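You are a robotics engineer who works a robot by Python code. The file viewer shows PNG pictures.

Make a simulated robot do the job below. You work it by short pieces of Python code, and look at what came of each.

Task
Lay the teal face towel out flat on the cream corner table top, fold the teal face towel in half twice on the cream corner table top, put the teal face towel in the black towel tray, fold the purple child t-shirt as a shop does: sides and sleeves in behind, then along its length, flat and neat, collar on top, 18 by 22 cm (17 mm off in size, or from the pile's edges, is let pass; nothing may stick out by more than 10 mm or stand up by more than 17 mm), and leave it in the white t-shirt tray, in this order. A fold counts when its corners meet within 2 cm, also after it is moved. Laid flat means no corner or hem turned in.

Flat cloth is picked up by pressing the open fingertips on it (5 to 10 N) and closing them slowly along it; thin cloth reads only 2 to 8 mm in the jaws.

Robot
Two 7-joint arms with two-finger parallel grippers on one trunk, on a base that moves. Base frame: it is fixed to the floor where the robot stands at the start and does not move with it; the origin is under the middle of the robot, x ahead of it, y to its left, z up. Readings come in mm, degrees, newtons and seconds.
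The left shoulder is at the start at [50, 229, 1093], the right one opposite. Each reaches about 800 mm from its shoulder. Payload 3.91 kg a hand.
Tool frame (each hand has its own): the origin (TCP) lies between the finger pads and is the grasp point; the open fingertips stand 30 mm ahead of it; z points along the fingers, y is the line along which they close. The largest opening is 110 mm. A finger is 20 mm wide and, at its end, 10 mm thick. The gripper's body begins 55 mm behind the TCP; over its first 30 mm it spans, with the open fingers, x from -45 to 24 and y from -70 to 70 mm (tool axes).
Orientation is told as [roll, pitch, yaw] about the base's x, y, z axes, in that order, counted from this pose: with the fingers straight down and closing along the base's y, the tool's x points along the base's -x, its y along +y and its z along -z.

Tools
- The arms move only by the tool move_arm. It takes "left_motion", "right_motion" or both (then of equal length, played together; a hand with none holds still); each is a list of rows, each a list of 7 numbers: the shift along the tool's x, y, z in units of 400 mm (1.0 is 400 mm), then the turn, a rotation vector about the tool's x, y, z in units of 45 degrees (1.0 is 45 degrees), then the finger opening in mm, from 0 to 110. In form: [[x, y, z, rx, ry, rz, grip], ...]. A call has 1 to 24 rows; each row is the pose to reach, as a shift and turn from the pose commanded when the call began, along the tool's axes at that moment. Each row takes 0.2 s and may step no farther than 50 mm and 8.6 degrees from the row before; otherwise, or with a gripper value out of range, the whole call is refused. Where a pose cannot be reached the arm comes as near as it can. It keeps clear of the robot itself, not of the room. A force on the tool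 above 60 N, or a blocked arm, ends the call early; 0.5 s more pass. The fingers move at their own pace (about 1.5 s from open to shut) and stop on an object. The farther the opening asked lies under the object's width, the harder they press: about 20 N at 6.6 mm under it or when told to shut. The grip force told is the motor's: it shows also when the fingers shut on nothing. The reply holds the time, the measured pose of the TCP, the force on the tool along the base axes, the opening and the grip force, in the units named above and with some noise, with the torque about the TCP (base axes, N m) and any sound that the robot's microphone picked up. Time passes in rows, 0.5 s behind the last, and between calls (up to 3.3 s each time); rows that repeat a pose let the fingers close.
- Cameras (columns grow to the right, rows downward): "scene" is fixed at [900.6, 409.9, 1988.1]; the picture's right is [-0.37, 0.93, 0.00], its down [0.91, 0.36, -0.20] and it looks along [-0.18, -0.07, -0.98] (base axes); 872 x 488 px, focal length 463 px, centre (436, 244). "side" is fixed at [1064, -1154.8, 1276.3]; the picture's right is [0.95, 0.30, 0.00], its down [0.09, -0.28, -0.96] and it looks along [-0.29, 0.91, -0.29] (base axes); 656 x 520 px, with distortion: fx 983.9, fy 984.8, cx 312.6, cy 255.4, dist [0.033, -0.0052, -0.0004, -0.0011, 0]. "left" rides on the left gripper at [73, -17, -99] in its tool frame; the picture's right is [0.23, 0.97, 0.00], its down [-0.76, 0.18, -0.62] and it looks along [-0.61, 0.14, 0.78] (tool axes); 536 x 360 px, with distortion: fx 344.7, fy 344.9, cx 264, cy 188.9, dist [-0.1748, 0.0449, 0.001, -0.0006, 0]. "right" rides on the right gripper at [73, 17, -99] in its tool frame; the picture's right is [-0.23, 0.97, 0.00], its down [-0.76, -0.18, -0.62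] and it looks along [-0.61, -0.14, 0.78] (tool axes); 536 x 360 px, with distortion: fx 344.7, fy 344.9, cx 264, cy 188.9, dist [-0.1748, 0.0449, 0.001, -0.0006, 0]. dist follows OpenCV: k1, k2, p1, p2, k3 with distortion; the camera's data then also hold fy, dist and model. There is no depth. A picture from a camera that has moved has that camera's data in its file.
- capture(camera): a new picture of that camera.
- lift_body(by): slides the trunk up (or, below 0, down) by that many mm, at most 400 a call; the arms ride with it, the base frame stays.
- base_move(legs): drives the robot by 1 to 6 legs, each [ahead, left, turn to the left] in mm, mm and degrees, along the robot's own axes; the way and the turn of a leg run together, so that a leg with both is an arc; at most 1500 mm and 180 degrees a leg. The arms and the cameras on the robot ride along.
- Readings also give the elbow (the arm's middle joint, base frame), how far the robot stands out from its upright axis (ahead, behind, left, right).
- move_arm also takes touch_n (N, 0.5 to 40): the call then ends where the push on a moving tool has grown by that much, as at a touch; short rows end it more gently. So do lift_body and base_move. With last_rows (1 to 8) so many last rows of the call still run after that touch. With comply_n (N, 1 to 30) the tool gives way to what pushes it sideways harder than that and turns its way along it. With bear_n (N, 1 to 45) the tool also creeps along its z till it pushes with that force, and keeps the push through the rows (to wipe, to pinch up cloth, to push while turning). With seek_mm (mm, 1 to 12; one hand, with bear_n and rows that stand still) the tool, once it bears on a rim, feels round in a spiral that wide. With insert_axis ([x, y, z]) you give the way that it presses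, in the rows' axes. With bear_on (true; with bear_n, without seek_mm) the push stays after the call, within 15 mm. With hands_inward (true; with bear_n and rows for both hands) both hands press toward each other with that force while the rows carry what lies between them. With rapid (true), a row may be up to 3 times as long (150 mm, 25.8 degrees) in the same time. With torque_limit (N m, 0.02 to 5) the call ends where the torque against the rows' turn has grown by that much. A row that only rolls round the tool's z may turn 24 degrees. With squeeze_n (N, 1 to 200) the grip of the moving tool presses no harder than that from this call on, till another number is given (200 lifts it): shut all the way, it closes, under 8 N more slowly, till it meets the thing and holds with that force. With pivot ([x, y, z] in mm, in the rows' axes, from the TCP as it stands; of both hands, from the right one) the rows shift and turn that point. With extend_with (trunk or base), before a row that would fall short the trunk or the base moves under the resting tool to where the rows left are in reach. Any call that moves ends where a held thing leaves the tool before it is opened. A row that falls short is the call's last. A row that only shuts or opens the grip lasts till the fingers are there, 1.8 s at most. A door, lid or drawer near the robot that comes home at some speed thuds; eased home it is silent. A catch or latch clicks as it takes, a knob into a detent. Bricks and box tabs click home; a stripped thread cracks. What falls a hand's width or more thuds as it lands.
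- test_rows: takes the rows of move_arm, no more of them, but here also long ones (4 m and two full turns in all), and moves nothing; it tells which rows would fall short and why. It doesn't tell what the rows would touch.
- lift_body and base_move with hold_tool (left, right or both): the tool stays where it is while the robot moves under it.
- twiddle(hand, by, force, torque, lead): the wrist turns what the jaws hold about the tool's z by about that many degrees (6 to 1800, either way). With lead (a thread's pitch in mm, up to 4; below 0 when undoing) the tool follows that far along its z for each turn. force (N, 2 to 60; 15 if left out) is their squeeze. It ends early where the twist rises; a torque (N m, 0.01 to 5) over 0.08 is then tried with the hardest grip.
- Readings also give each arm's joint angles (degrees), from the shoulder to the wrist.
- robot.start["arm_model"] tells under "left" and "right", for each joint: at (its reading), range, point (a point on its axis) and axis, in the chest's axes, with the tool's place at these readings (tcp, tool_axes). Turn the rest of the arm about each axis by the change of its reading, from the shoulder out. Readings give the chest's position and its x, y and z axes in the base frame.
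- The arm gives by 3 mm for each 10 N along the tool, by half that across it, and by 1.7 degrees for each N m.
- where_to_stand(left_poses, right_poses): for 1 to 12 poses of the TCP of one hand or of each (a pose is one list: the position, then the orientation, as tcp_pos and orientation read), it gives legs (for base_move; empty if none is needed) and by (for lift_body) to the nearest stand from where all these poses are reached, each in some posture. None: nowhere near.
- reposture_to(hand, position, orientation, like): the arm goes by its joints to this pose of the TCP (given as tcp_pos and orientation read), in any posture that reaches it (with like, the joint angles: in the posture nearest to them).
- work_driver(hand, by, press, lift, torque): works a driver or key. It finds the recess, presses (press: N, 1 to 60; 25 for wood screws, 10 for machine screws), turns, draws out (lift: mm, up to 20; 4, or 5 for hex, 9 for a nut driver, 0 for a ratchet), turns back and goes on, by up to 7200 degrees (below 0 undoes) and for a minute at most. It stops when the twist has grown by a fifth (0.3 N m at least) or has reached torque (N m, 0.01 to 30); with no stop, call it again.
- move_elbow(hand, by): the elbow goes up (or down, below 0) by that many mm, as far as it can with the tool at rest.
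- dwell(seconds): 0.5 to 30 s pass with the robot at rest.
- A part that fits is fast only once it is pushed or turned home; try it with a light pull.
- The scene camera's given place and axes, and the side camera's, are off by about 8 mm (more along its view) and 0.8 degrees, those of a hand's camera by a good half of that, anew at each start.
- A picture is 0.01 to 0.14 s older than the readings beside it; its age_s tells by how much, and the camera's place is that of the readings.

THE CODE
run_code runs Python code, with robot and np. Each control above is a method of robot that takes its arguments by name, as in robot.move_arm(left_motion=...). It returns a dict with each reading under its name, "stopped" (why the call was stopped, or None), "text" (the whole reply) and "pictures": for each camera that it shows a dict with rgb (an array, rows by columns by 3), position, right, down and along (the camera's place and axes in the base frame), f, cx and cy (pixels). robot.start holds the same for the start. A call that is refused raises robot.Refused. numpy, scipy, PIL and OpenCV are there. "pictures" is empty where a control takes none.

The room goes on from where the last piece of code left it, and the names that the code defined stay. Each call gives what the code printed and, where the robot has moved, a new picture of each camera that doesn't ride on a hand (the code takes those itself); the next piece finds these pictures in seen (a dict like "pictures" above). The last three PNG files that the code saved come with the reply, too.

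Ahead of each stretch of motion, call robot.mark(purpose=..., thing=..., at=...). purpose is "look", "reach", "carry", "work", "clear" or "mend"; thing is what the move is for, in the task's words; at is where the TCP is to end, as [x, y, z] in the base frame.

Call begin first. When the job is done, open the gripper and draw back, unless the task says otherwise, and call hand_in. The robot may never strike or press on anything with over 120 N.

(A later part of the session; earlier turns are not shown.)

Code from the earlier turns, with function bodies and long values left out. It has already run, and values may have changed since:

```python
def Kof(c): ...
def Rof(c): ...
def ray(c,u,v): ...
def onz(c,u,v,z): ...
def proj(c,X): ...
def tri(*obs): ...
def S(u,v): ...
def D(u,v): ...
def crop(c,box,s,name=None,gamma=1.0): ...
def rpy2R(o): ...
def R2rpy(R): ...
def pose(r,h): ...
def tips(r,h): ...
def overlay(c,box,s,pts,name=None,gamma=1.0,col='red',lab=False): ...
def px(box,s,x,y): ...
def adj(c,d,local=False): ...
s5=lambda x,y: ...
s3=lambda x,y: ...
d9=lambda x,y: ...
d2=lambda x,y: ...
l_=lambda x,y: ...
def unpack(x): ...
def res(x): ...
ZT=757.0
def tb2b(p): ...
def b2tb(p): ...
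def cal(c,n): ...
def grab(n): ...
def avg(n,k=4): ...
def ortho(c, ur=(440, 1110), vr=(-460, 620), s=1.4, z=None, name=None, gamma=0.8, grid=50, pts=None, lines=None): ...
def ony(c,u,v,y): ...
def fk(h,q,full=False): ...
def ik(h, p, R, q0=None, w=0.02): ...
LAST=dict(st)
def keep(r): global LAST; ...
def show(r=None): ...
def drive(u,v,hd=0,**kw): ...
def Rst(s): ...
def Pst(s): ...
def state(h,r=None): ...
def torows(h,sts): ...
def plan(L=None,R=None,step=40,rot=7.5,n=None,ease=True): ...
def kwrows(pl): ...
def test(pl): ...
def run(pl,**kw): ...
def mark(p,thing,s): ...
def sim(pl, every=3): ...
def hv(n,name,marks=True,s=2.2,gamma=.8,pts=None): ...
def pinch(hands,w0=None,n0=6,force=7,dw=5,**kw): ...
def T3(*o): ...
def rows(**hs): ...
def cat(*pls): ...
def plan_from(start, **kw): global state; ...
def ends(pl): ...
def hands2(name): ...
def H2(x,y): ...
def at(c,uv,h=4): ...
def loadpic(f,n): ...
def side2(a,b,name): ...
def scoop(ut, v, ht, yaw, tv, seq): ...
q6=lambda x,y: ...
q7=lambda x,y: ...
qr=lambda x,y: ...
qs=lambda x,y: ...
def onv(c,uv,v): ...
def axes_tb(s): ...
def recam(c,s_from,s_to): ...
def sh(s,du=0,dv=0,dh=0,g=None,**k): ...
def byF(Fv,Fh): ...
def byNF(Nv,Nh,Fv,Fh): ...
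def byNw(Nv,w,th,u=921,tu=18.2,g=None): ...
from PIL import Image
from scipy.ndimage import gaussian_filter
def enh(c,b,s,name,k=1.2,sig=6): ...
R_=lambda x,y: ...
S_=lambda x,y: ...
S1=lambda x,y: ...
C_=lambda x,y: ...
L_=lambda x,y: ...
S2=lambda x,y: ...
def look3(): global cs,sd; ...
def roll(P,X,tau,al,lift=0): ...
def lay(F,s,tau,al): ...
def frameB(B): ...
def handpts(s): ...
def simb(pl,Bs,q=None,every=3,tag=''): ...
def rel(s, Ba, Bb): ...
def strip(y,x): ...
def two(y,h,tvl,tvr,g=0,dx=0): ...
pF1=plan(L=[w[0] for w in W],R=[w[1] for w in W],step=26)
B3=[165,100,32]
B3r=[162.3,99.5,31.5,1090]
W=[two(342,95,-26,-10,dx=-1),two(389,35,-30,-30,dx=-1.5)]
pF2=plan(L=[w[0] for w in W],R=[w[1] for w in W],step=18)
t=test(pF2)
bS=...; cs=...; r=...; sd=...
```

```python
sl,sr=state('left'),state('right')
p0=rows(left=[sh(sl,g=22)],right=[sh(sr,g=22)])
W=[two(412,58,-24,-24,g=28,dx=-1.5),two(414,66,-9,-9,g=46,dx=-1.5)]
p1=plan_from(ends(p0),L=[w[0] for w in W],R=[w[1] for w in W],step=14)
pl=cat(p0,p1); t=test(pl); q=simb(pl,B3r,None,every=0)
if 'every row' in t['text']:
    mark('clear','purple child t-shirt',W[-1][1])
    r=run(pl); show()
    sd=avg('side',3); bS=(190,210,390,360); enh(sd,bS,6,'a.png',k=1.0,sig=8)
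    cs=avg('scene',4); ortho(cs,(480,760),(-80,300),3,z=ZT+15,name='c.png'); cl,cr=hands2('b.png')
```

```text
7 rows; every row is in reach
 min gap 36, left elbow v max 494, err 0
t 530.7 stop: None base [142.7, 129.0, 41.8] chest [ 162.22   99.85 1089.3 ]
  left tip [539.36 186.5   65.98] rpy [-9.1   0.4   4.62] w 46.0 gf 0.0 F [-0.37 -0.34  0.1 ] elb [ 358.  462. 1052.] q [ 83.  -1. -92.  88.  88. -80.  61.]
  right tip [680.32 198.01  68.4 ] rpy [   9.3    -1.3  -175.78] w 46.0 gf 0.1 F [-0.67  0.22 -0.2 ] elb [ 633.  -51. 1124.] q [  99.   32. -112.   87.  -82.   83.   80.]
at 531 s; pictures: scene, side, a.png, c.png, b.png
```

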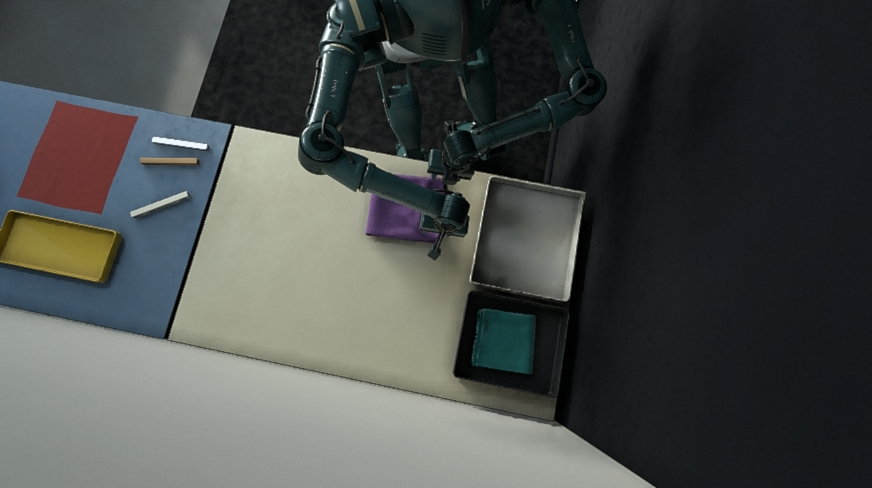

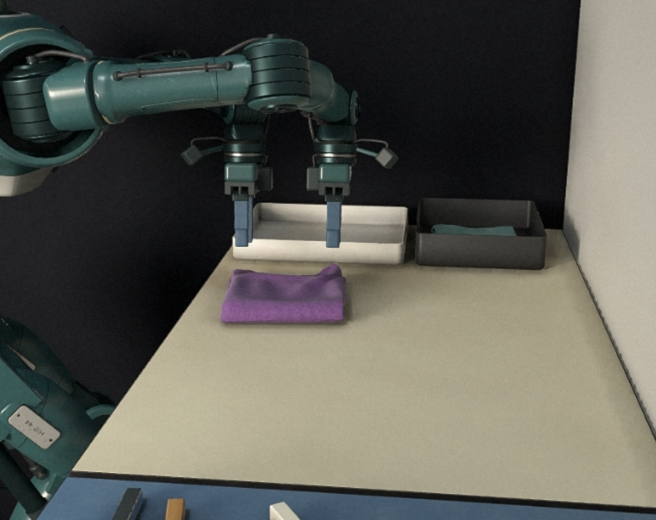

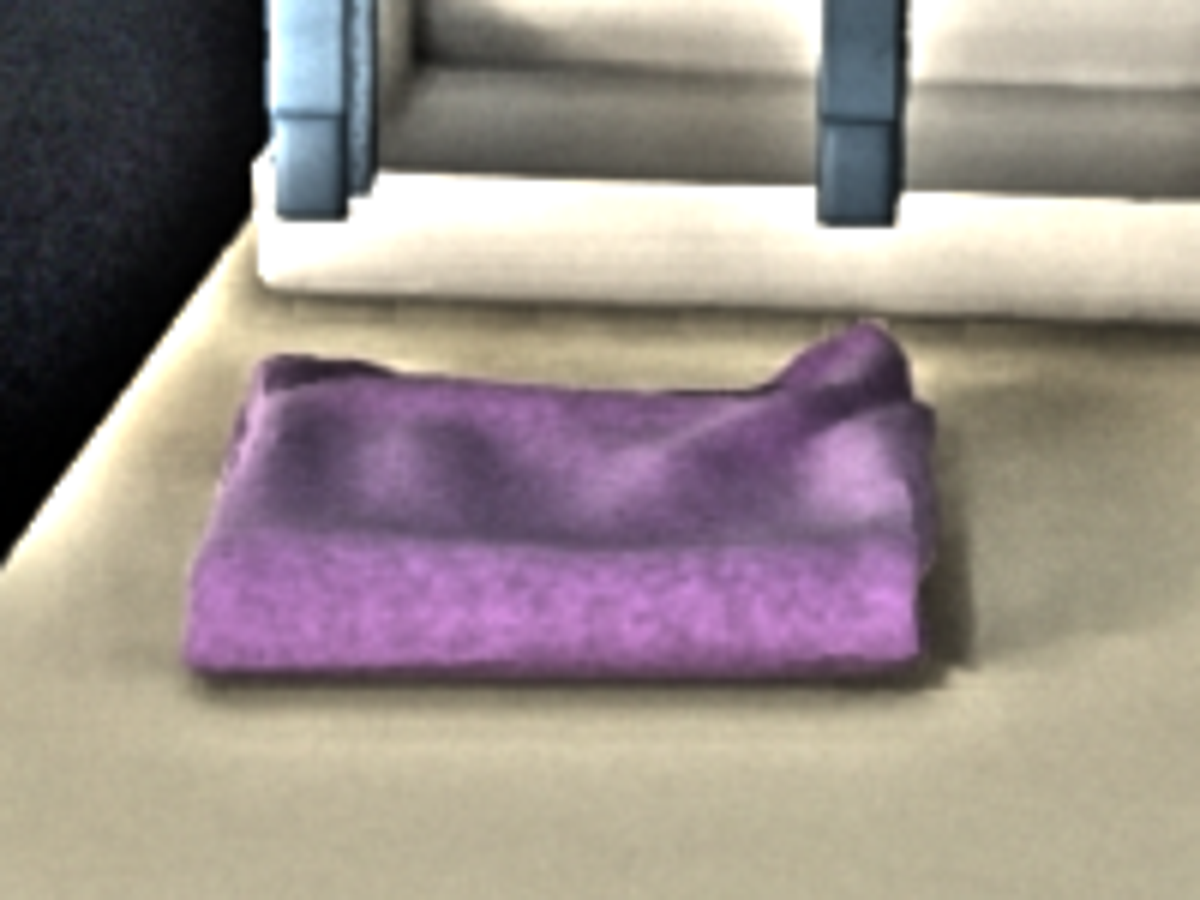

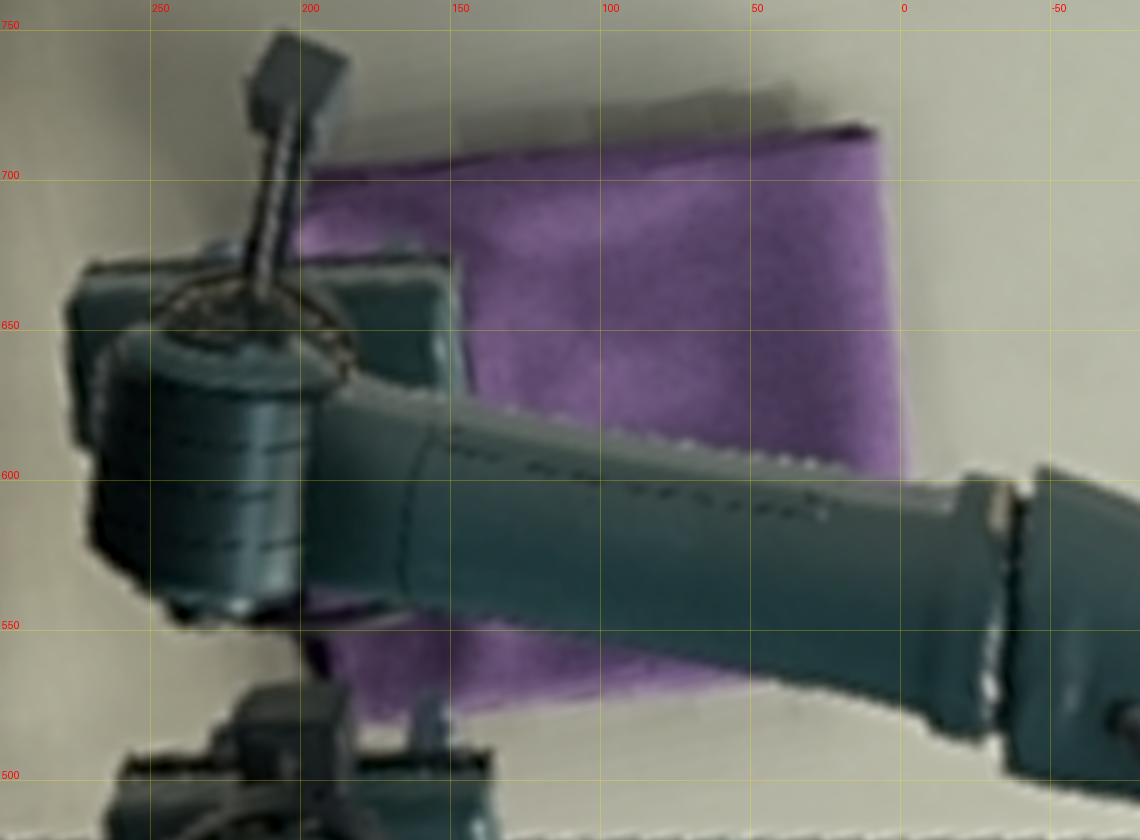

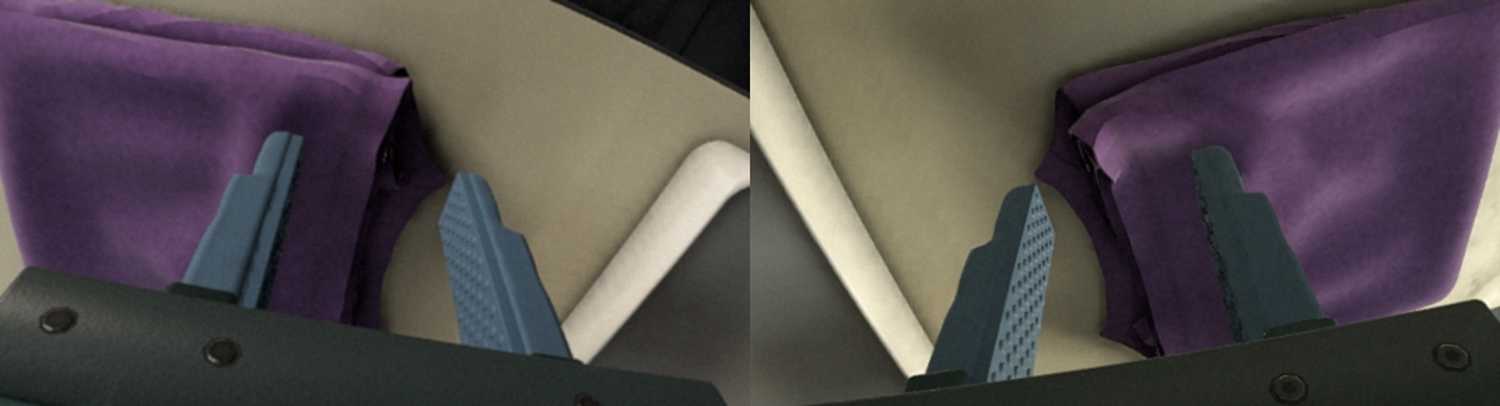

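```python
cl=avg('left',4); cr=avg('right',4)
bL=(170,0,370,240); bR=(150,0,350,260)
def enh2(c,b,s,name,g=.55):
    a=c['rgb'][b[1]:b[3],b[0]:b[2]].astype(float)/255
    a=a**g; l=a.mean(2); m=gaussian_filter(l,5); a=a*((l/m)**1.0)[...,None]
    Image.fromarray(np.clip(a*255*1.1,0,255).astype(np.uint8)).resize((int(a.shape[1]*s),int(a.shape[0]*s)),Image.BICUBIC).save(name)
enh2(cl,bL,4.5,'a.png'); enh2(cr,bR,4.5,'b.png')
```

```text
at 531 s; pictures: a.png, b.png
```

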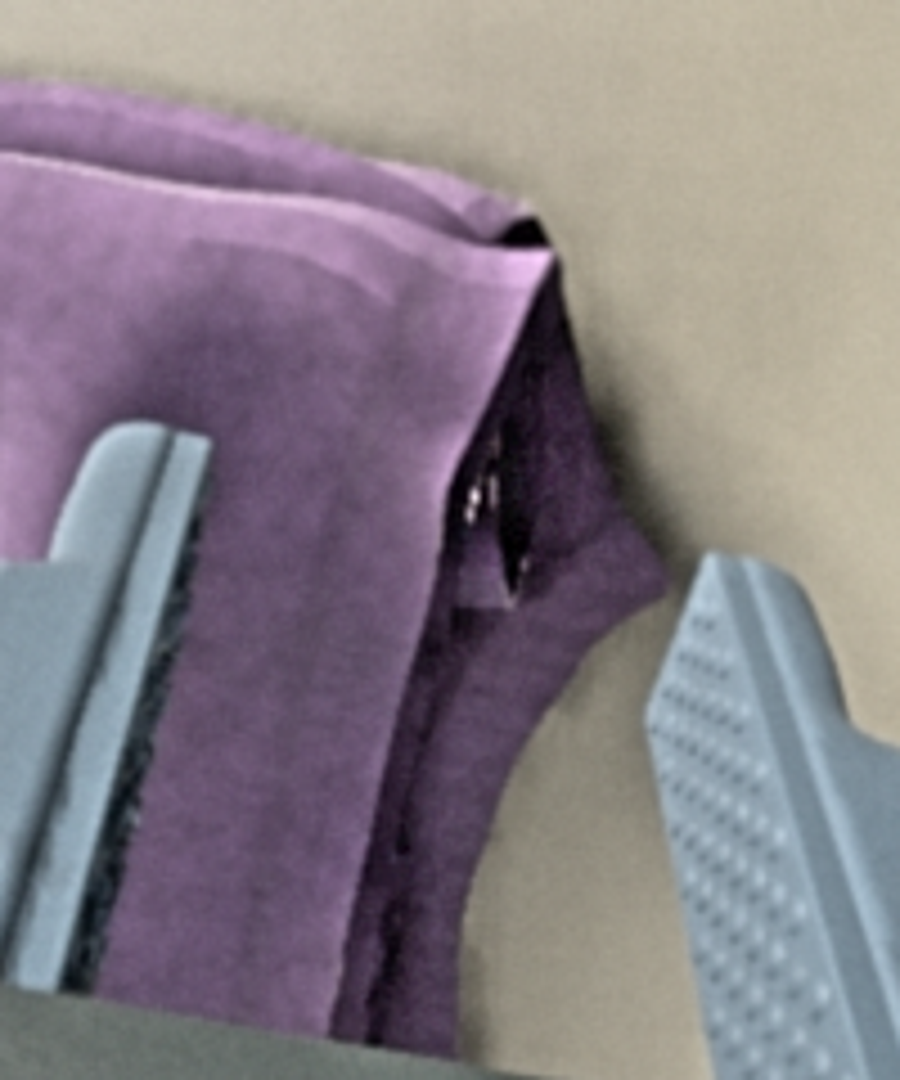

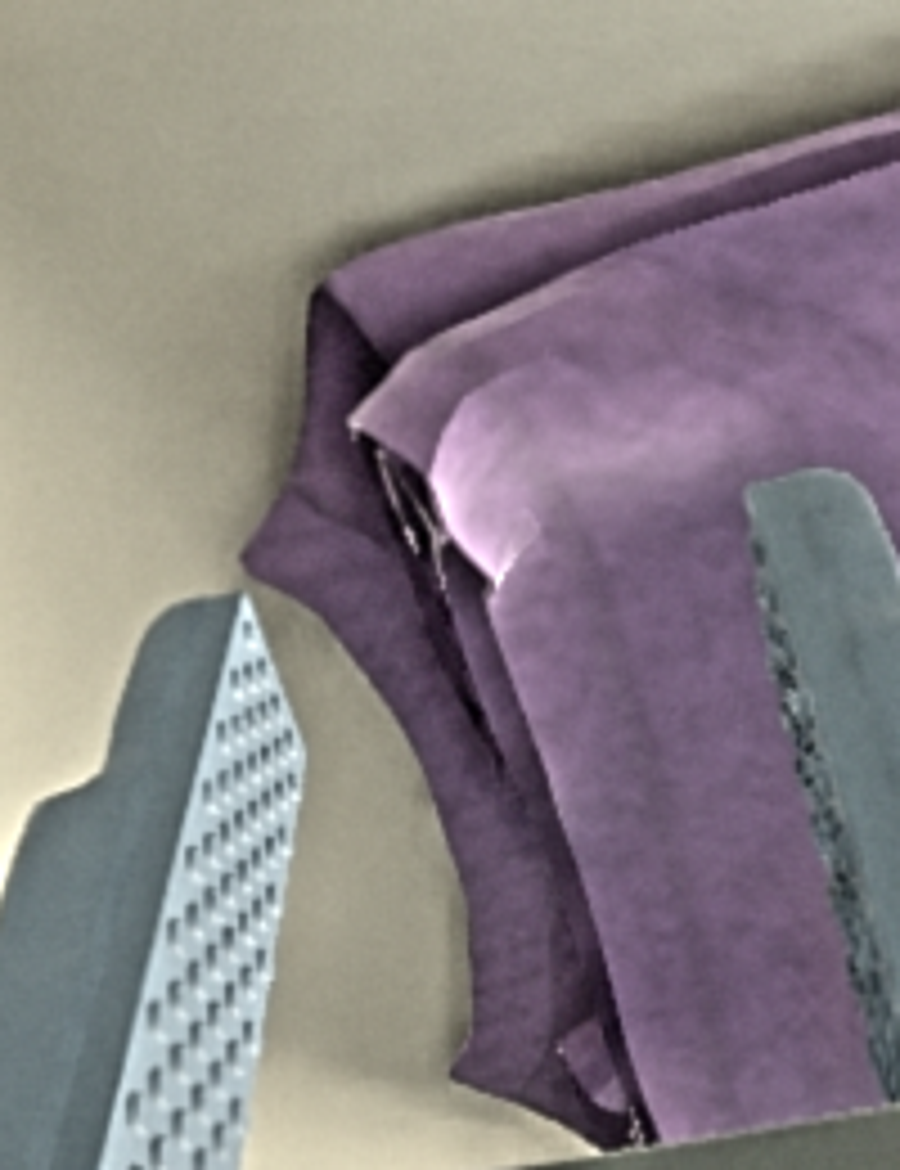

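```python
for nm,p,h in (('sh corner',(535,212),8),('sh edge1',(575,335),3),('sh edge2',(605,460),3),('sh edge3',(630,515),2),('neck1',(668,585),2),('neck back',(465,930),2),('hem corner',(552,252),22),('hem top',(445,500),22),('hem top2',(335,1020),20),('flap tip',(520,590),14)):
    print('L',nm,at(cl,px(bL,4.5,*p),h).round(1))
for nm,p,h in (('sh corner',(320,288),8),('sh edge1',(305,400),3),('sh edge2',(290,480),3),('neck2',(242,558),2),('neck back',(460,880),2),('neck1',(452,1078),2),('hem corner',(352,425),20),('curl',(435,470),32),('hem top',(495,600),24),('hem top2',(600,970),20),('ply2',(455,620),16)):
    print('R',nm,at(cr,px(bR,4.5,*p),h).round(1))
```

```text
L sh corner [517.6 182.2]
L sh edge1 [531.6 192.2]
L sh edge2 [546.  201.9]
L sh edge3 [552.5 208. ]
L neck1 [560.1 216.7]
L neck back [629.9 210.7]
L hem corner [517.6 185.7]
L hem top [550.8 184. ]
L hem top2 [641.5 195.3]
L flap tip [562.8 197.2]
R sh corner [695.  210.7]
R sh edge1 [679.7 215.8]
R sh edge2 [669.3 220.2]
R neck2 [659.4 229.2]
R neck back [596.3 210.2]
R neck1 [552.6 219.5]
R hem corner [681.8 210.5]
R curl [679.3 202.5]
R hem top [656.8 198. ]
R hem top2 [587.3 192.2]
R ply2 [650.7 203.1]
at 531 s; pictures: none, as the robot has not moved
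```

```python
F0={h:(np.array(LAST[h+'_force']),np.array(LAST[h+'_moment'])) for h in('left','right')}
Lp=[537.5,181.3,9,4.5,0,-8.5,48]; Rp=[678,200.6,12,-175.5,0,-8.5,48]
pl=plan(L=[Lp],R=[Rp],step=15); t=test(pl)
def split():
    for h in('left','right'):
        F=np.array(LAST[h+'_force'])-F0[h][0]; M=np.array(LAST[h+'_moment'])-F0[h][1]; F=b2tb(F); M=b2tb(M)
        s=state(h); A=axes_tb(s); tip=30*A[:,2]; Mt=M*1000-np.cross(tip,F)
        print(h,'F',F.round(1),'M',M.round(3),'contact offset v %.1f u %.1f'%(Mt[0]/F[2],-Mt[1]/F[2]),'h %.1f'%s[2])
if 'every row' in t['text']:
    mark('reach','purple child t-shirt: open corners of the folded shirt',Rp)
    r=run(pl); split()
    z=[[0,0,0,0,0,0,48]]*5
    r=keep(robot.move_arm(left_motion=z,right_motion=z,bear_n=6)); show(); split()
    cl=avg('left',3); cr=avg('right',3); enh2(cl,(150,20,380,240),4.5,'a.png'); enh2(cr,(150,20,380,240),4.5,'b.png')
```

```text
5 rows; every row is in reach
left F [0.  0.1 0.7] M [-0.02 -0.02  0.01] contact offset v -32.9 u 22.2 h 9.4
right F [0.2 0.3 0.7] M [-0.11  0.03 -0.01] contact offset v -159.5 u -48.7 h 11.6
t 533.3 stop: None base [142.7, 129.0, 41.8] chest [ 161.48   99.68 1089.6 ]
  left tip [536.79 180.5    5.62] rpy [-8.3   0.9   4.62] w 46.0 gf 0.1 F [-1.17  0.82  7.2 ] elb [ 359.  450. 1023.] q [ 78.  -3. -97.  84.  84. -76.  60.]
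  right tip [678.83 199.98   8.32] rpy [   8.4    -0.3  -175.78] w 47.2 gf 0.4 F [-0.38 -0.95  5.6 ] elb [ 634.  -44. 1094.] q [  93.   30. -114.   85.  -87.   76.   81.]
left F [-0.8  1.2  7.1] M [ 0.02 -0.01  0.04] contact offset v 2.0 u 5.4 h 5.6
right F [ 0.3 -1.2  5.8] M [-0.11  0.02 -0.01] contact offset v -8.3 u -5.1 h 8.3
at 533 s; pictures: scene, side, a.png, b.png
```

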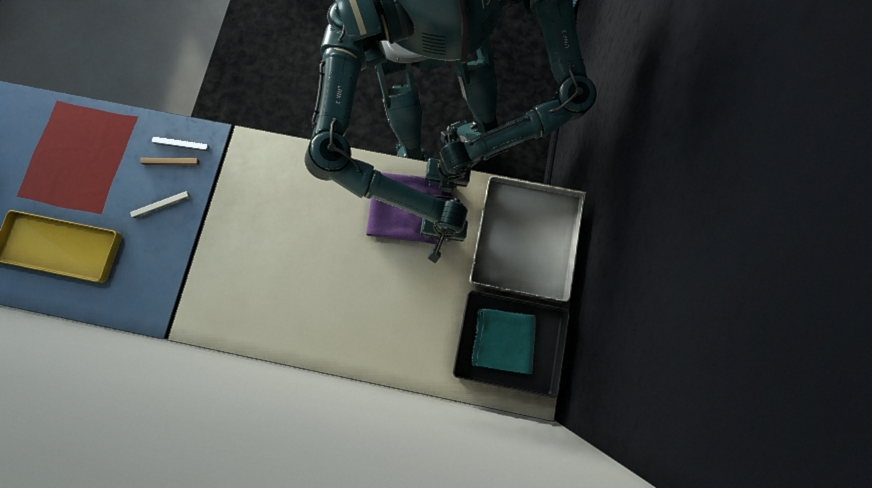

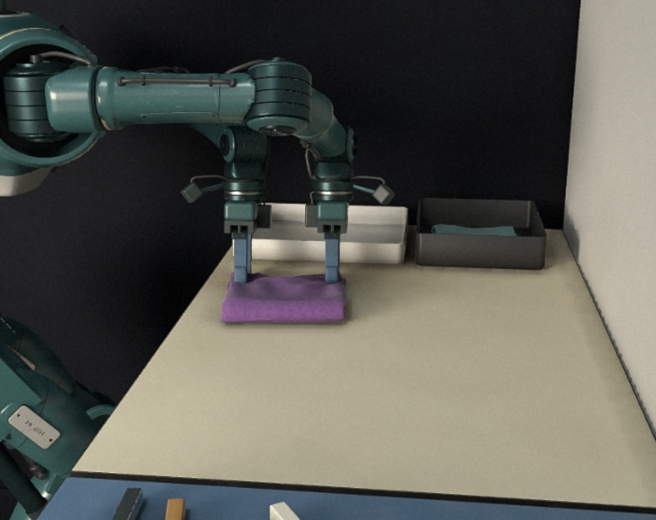

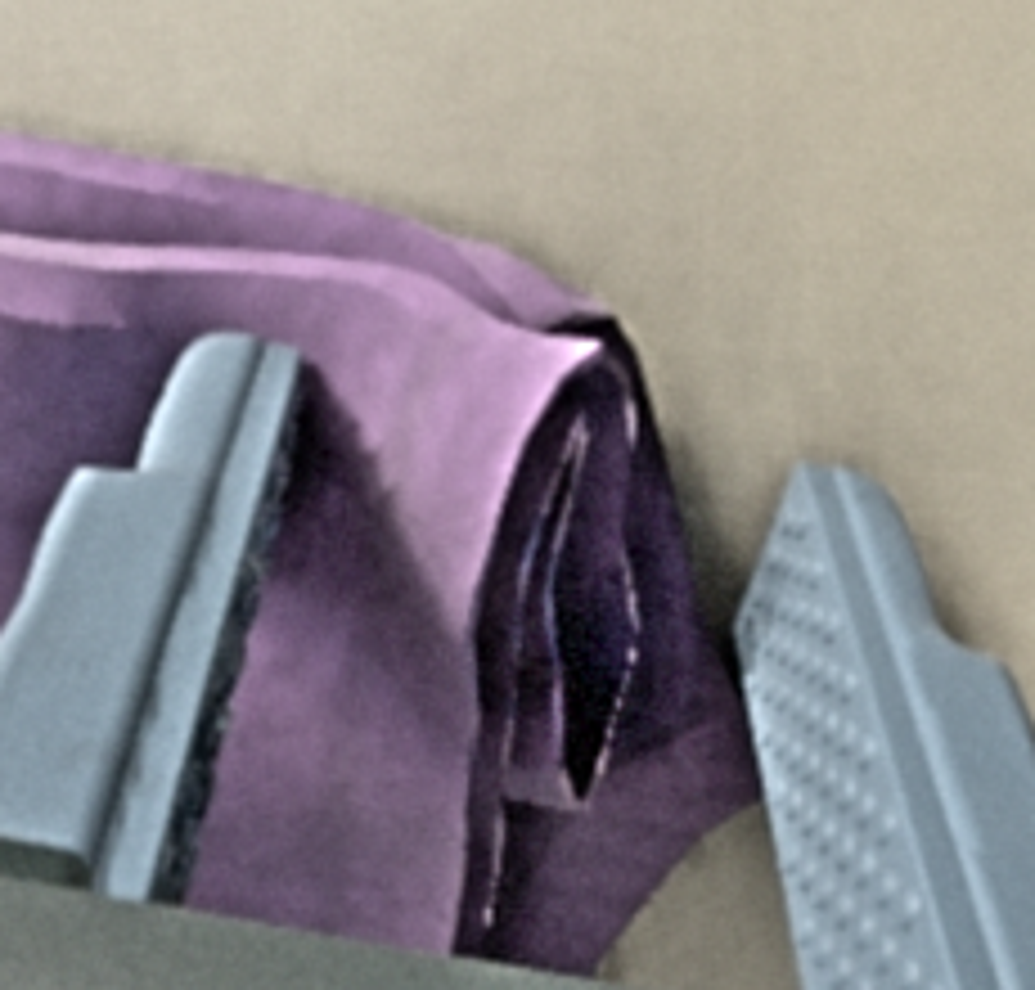

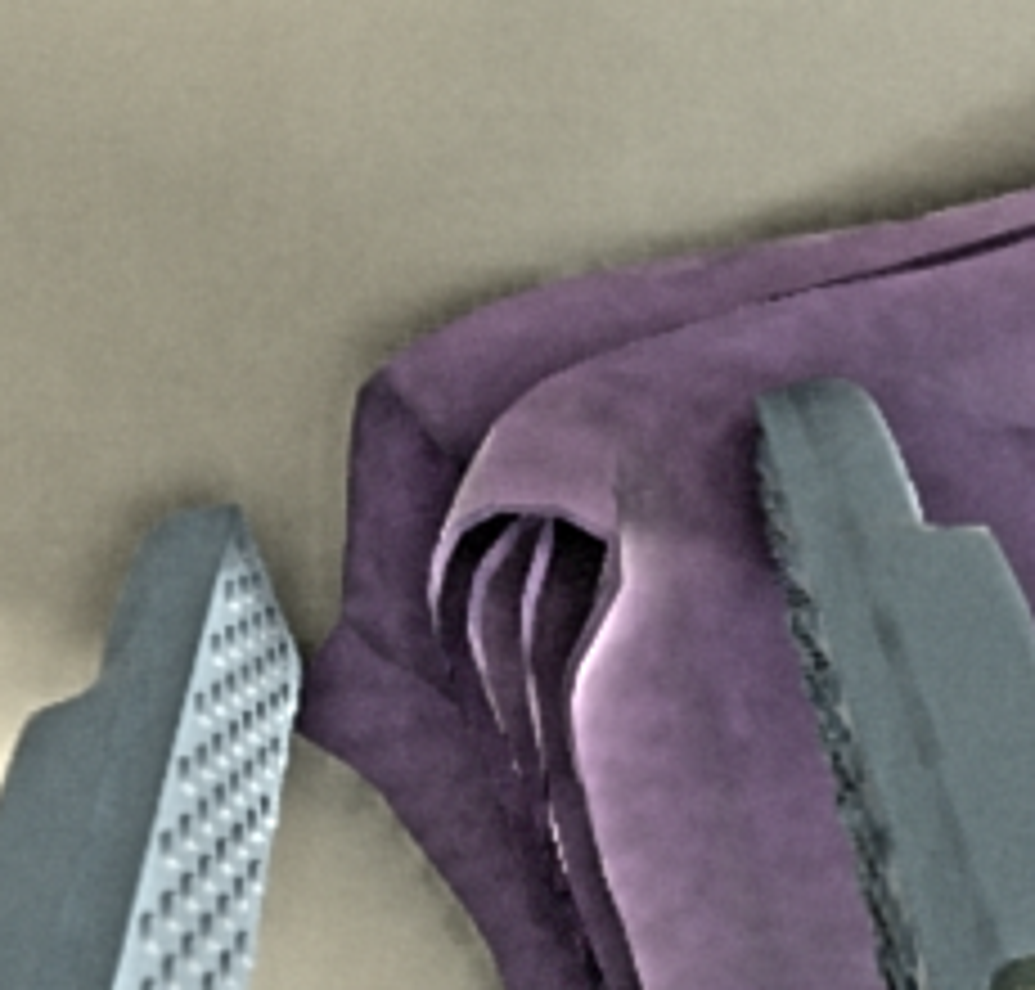

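```python
ws=[47,44,40,36,32,28,24,20,16,12,0,0,0]
def lean(w): return -min(20,np.degrees(np.arcsin(7.7/(max(w,12)-3+7))))
S={h:state(h) for h in('left','right')}
pl=rows(**{h:[sh(S[h],g=w,tv=(S[h][5] if i==0 else lean(w))) for i,w in enumerate(ws)] for h in S})
print([round(lean(w),1) for w in ws])
r=run(pl,bear_n=7); show()
cl=avg('left',3); cr=avg('right',3); enh2(cl,(150,20,380,240),4.5,'a.png'); enh2(cr,(150,20,380,240),4.5,'b.png')
sd=avg('side',3); bS=(190,210,390,360); enh(sd,bS,6,'c.png',k=1.0,sig=8)
```

```text
[np.float64(-8.7), np.float64(-9.2), np.float64(-10.1), np.float64(-11.1), np.float64(-12.4), np.float64(-13.9), np.float64(-16.0), np.float64(-18.7), -20, -20, -20, -20, -20]
t 536.7 stop: None base [142.7, 129.0, 41.8] chest [ 161.27   99.62 1089.5 ]
  left tip [537.12 181.16   6.74] rpy [-20.1    1.7    4.22] w 8.2 gf 10.3 F [-0.64  0.93  6.3 ] elb [ 337.  479. 1000.] q [ 74.   4. -93.  86.  87. -70.  53.]
  right tip [677.98 200.5   10.  ] rpy [  19.9    -1.1  -175.88] w 7.4 gf 18.2 F [-1.33 -1.18  8.2 ] elb [ 627.    4. 1091.] q [  92.   21. -116.   76.  -84.   86.   80.]
at 537 s; pictures: scene, side, a.png, b.png, c.png
```

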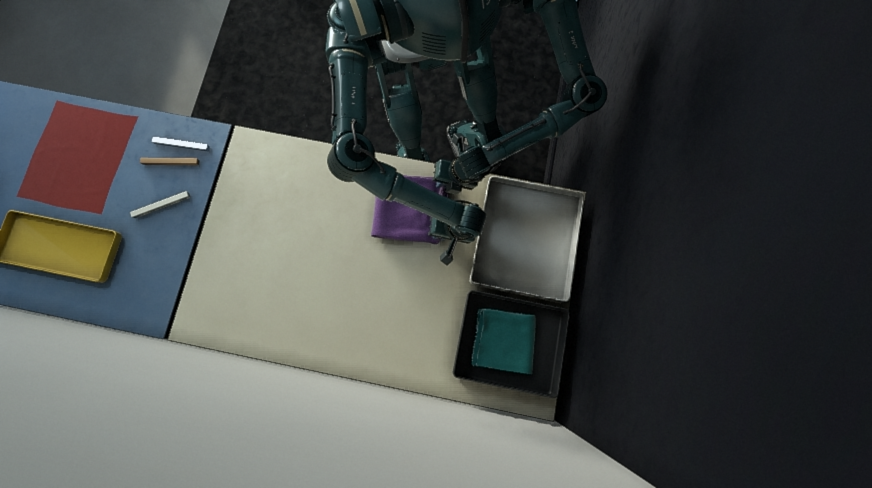

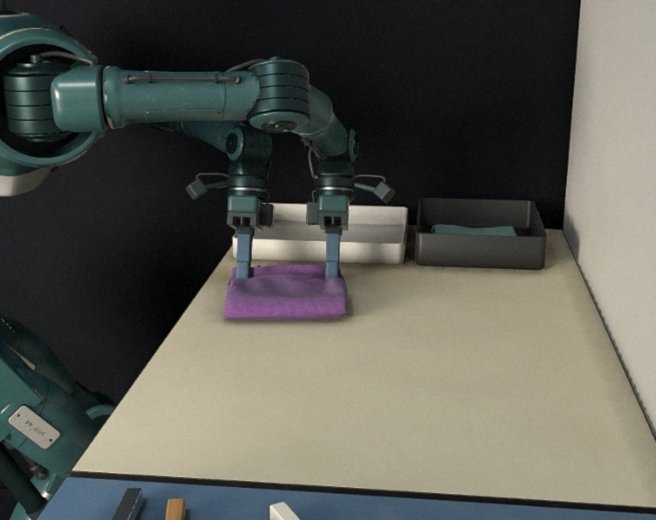

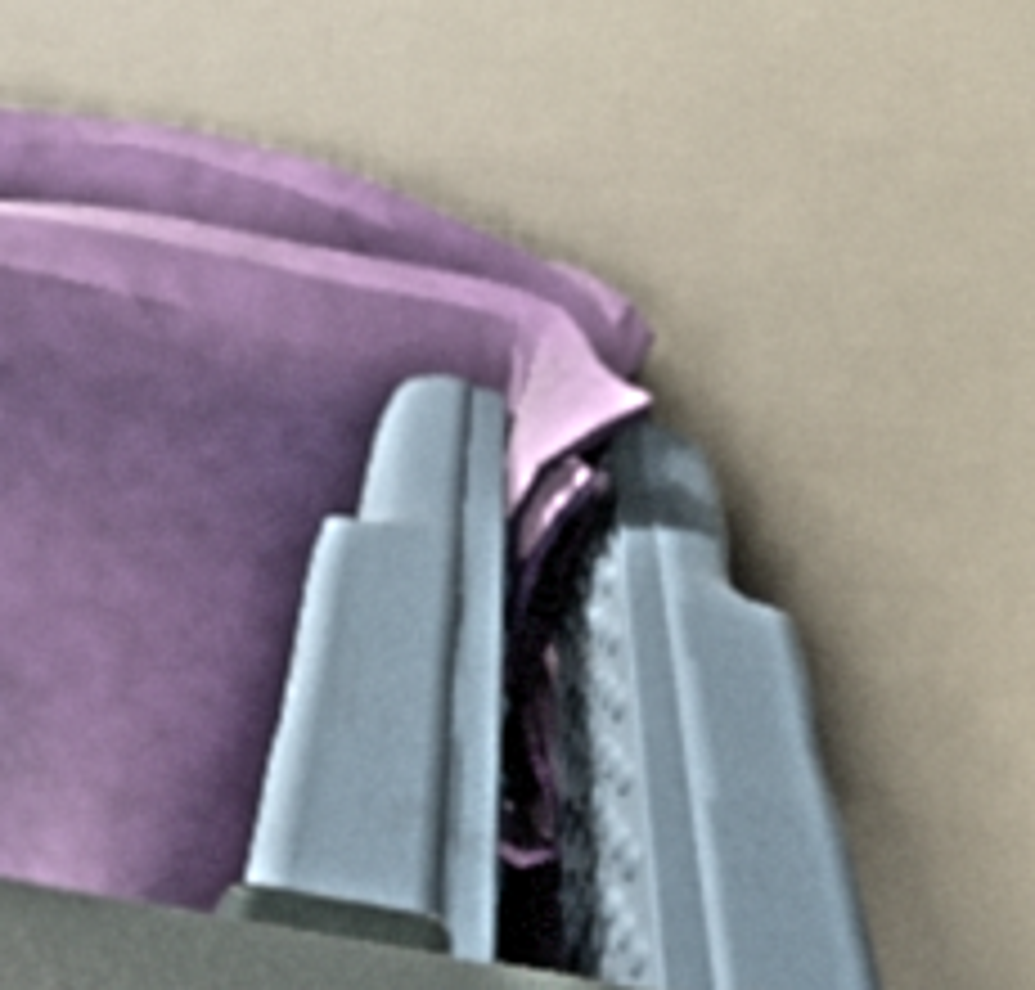

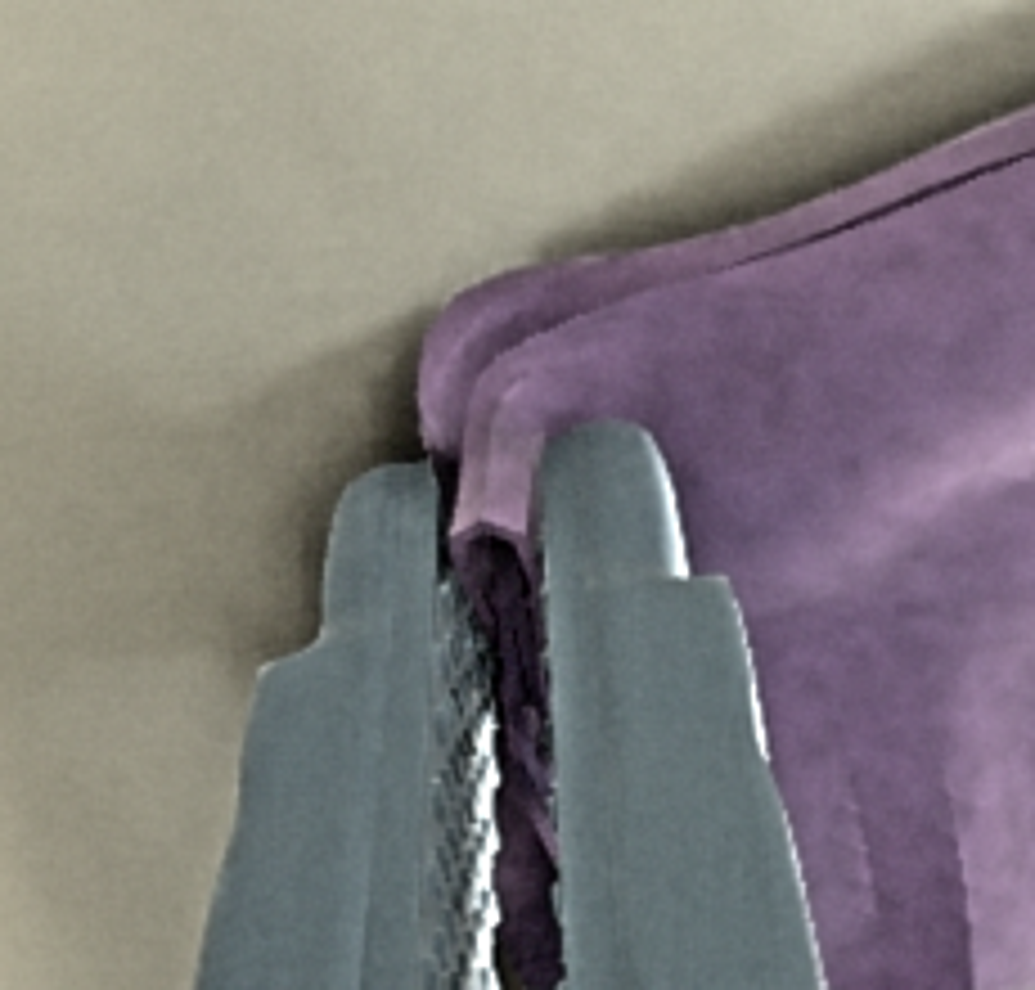

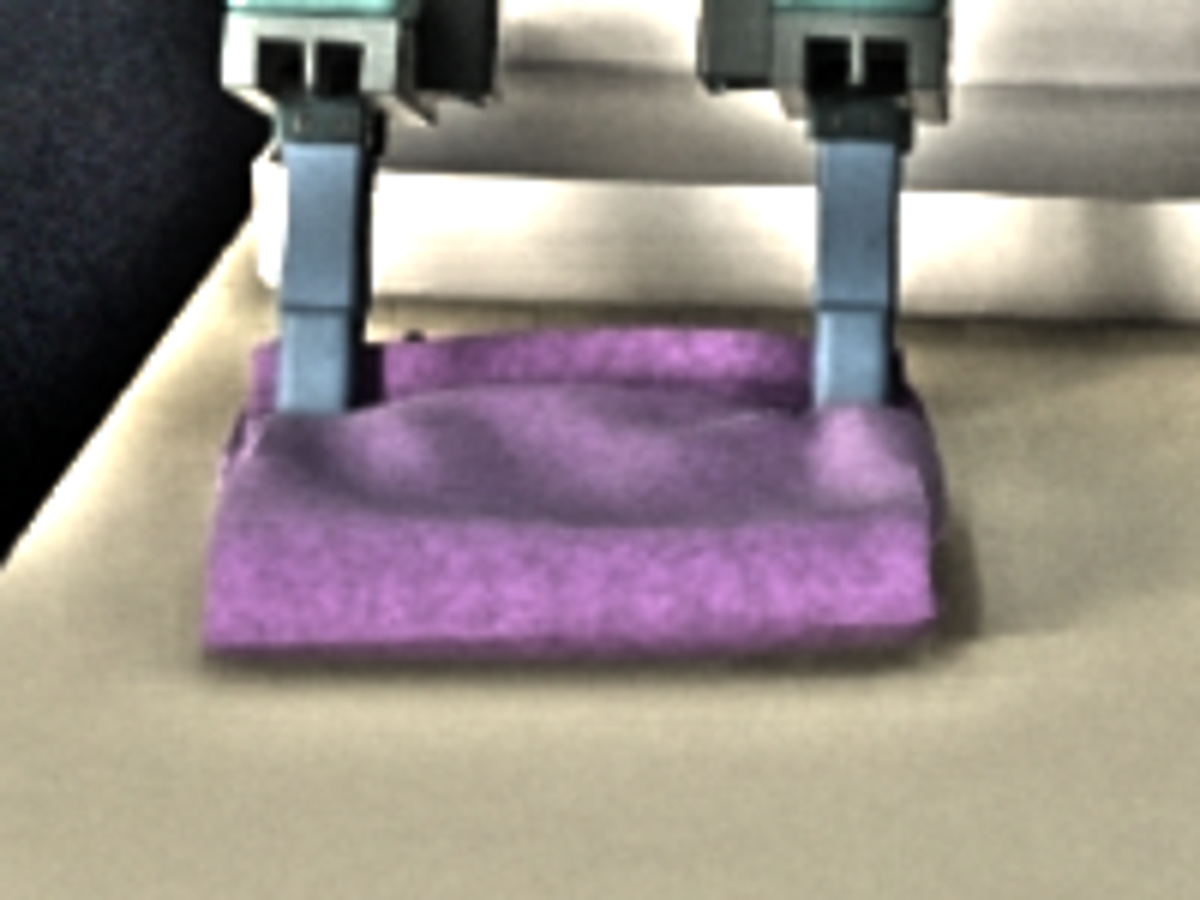

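```python
sl,sr=state('left'),state('right')
pl=plan(L=[sh(sl,dh=75,dv=2,tv=-15,g=0)],R=[sh(sr,dh=75,dv=2,tv=-15,g=0)],step=14); t=test(pl)
mark('carry','purple child t-shirt',[715,358,28,-180,0,35,0])
r=run(pl); show()
cl=avg('left',3); cr=avg('right',3); enh2(cl,(100,0,430,260),3.6,'a.png'); enh2(cr,(100,0,430,260),3.6,'b.png')
sd=avg('side',3); bS=(190,190,390,360); enh(sd,bS,6,'c.png',k=1.0,sig=8)
```

```text
7 rows; every row is in reach
t 538.6 stop: None base [142.7, 129.0, 41.8] chest [ 162.29   99.64 1089.5 ]
  left tip [536.87 182.97  78.43] rpy [-15.     1.2    4.52] w 6.2 gf 7.4 F [-0.13 -0.18 -0.5 ] elb [ 351.  476. 1044.] q [ 82.   2. -88.  90.  90. -79.  59.]
  right tip [678.96 202.43  81.63] rpy [  15.     -1.1  -175.58] w 6.6 gf 16.6 F [-0.89  0.16  0.  ] elb [ 630.  -27. 1128.] q [  99.   27. -111.   83.  -81.   89.   80.]
at 539 s; pictures: scene, side, a.png, b.png, c.png
```

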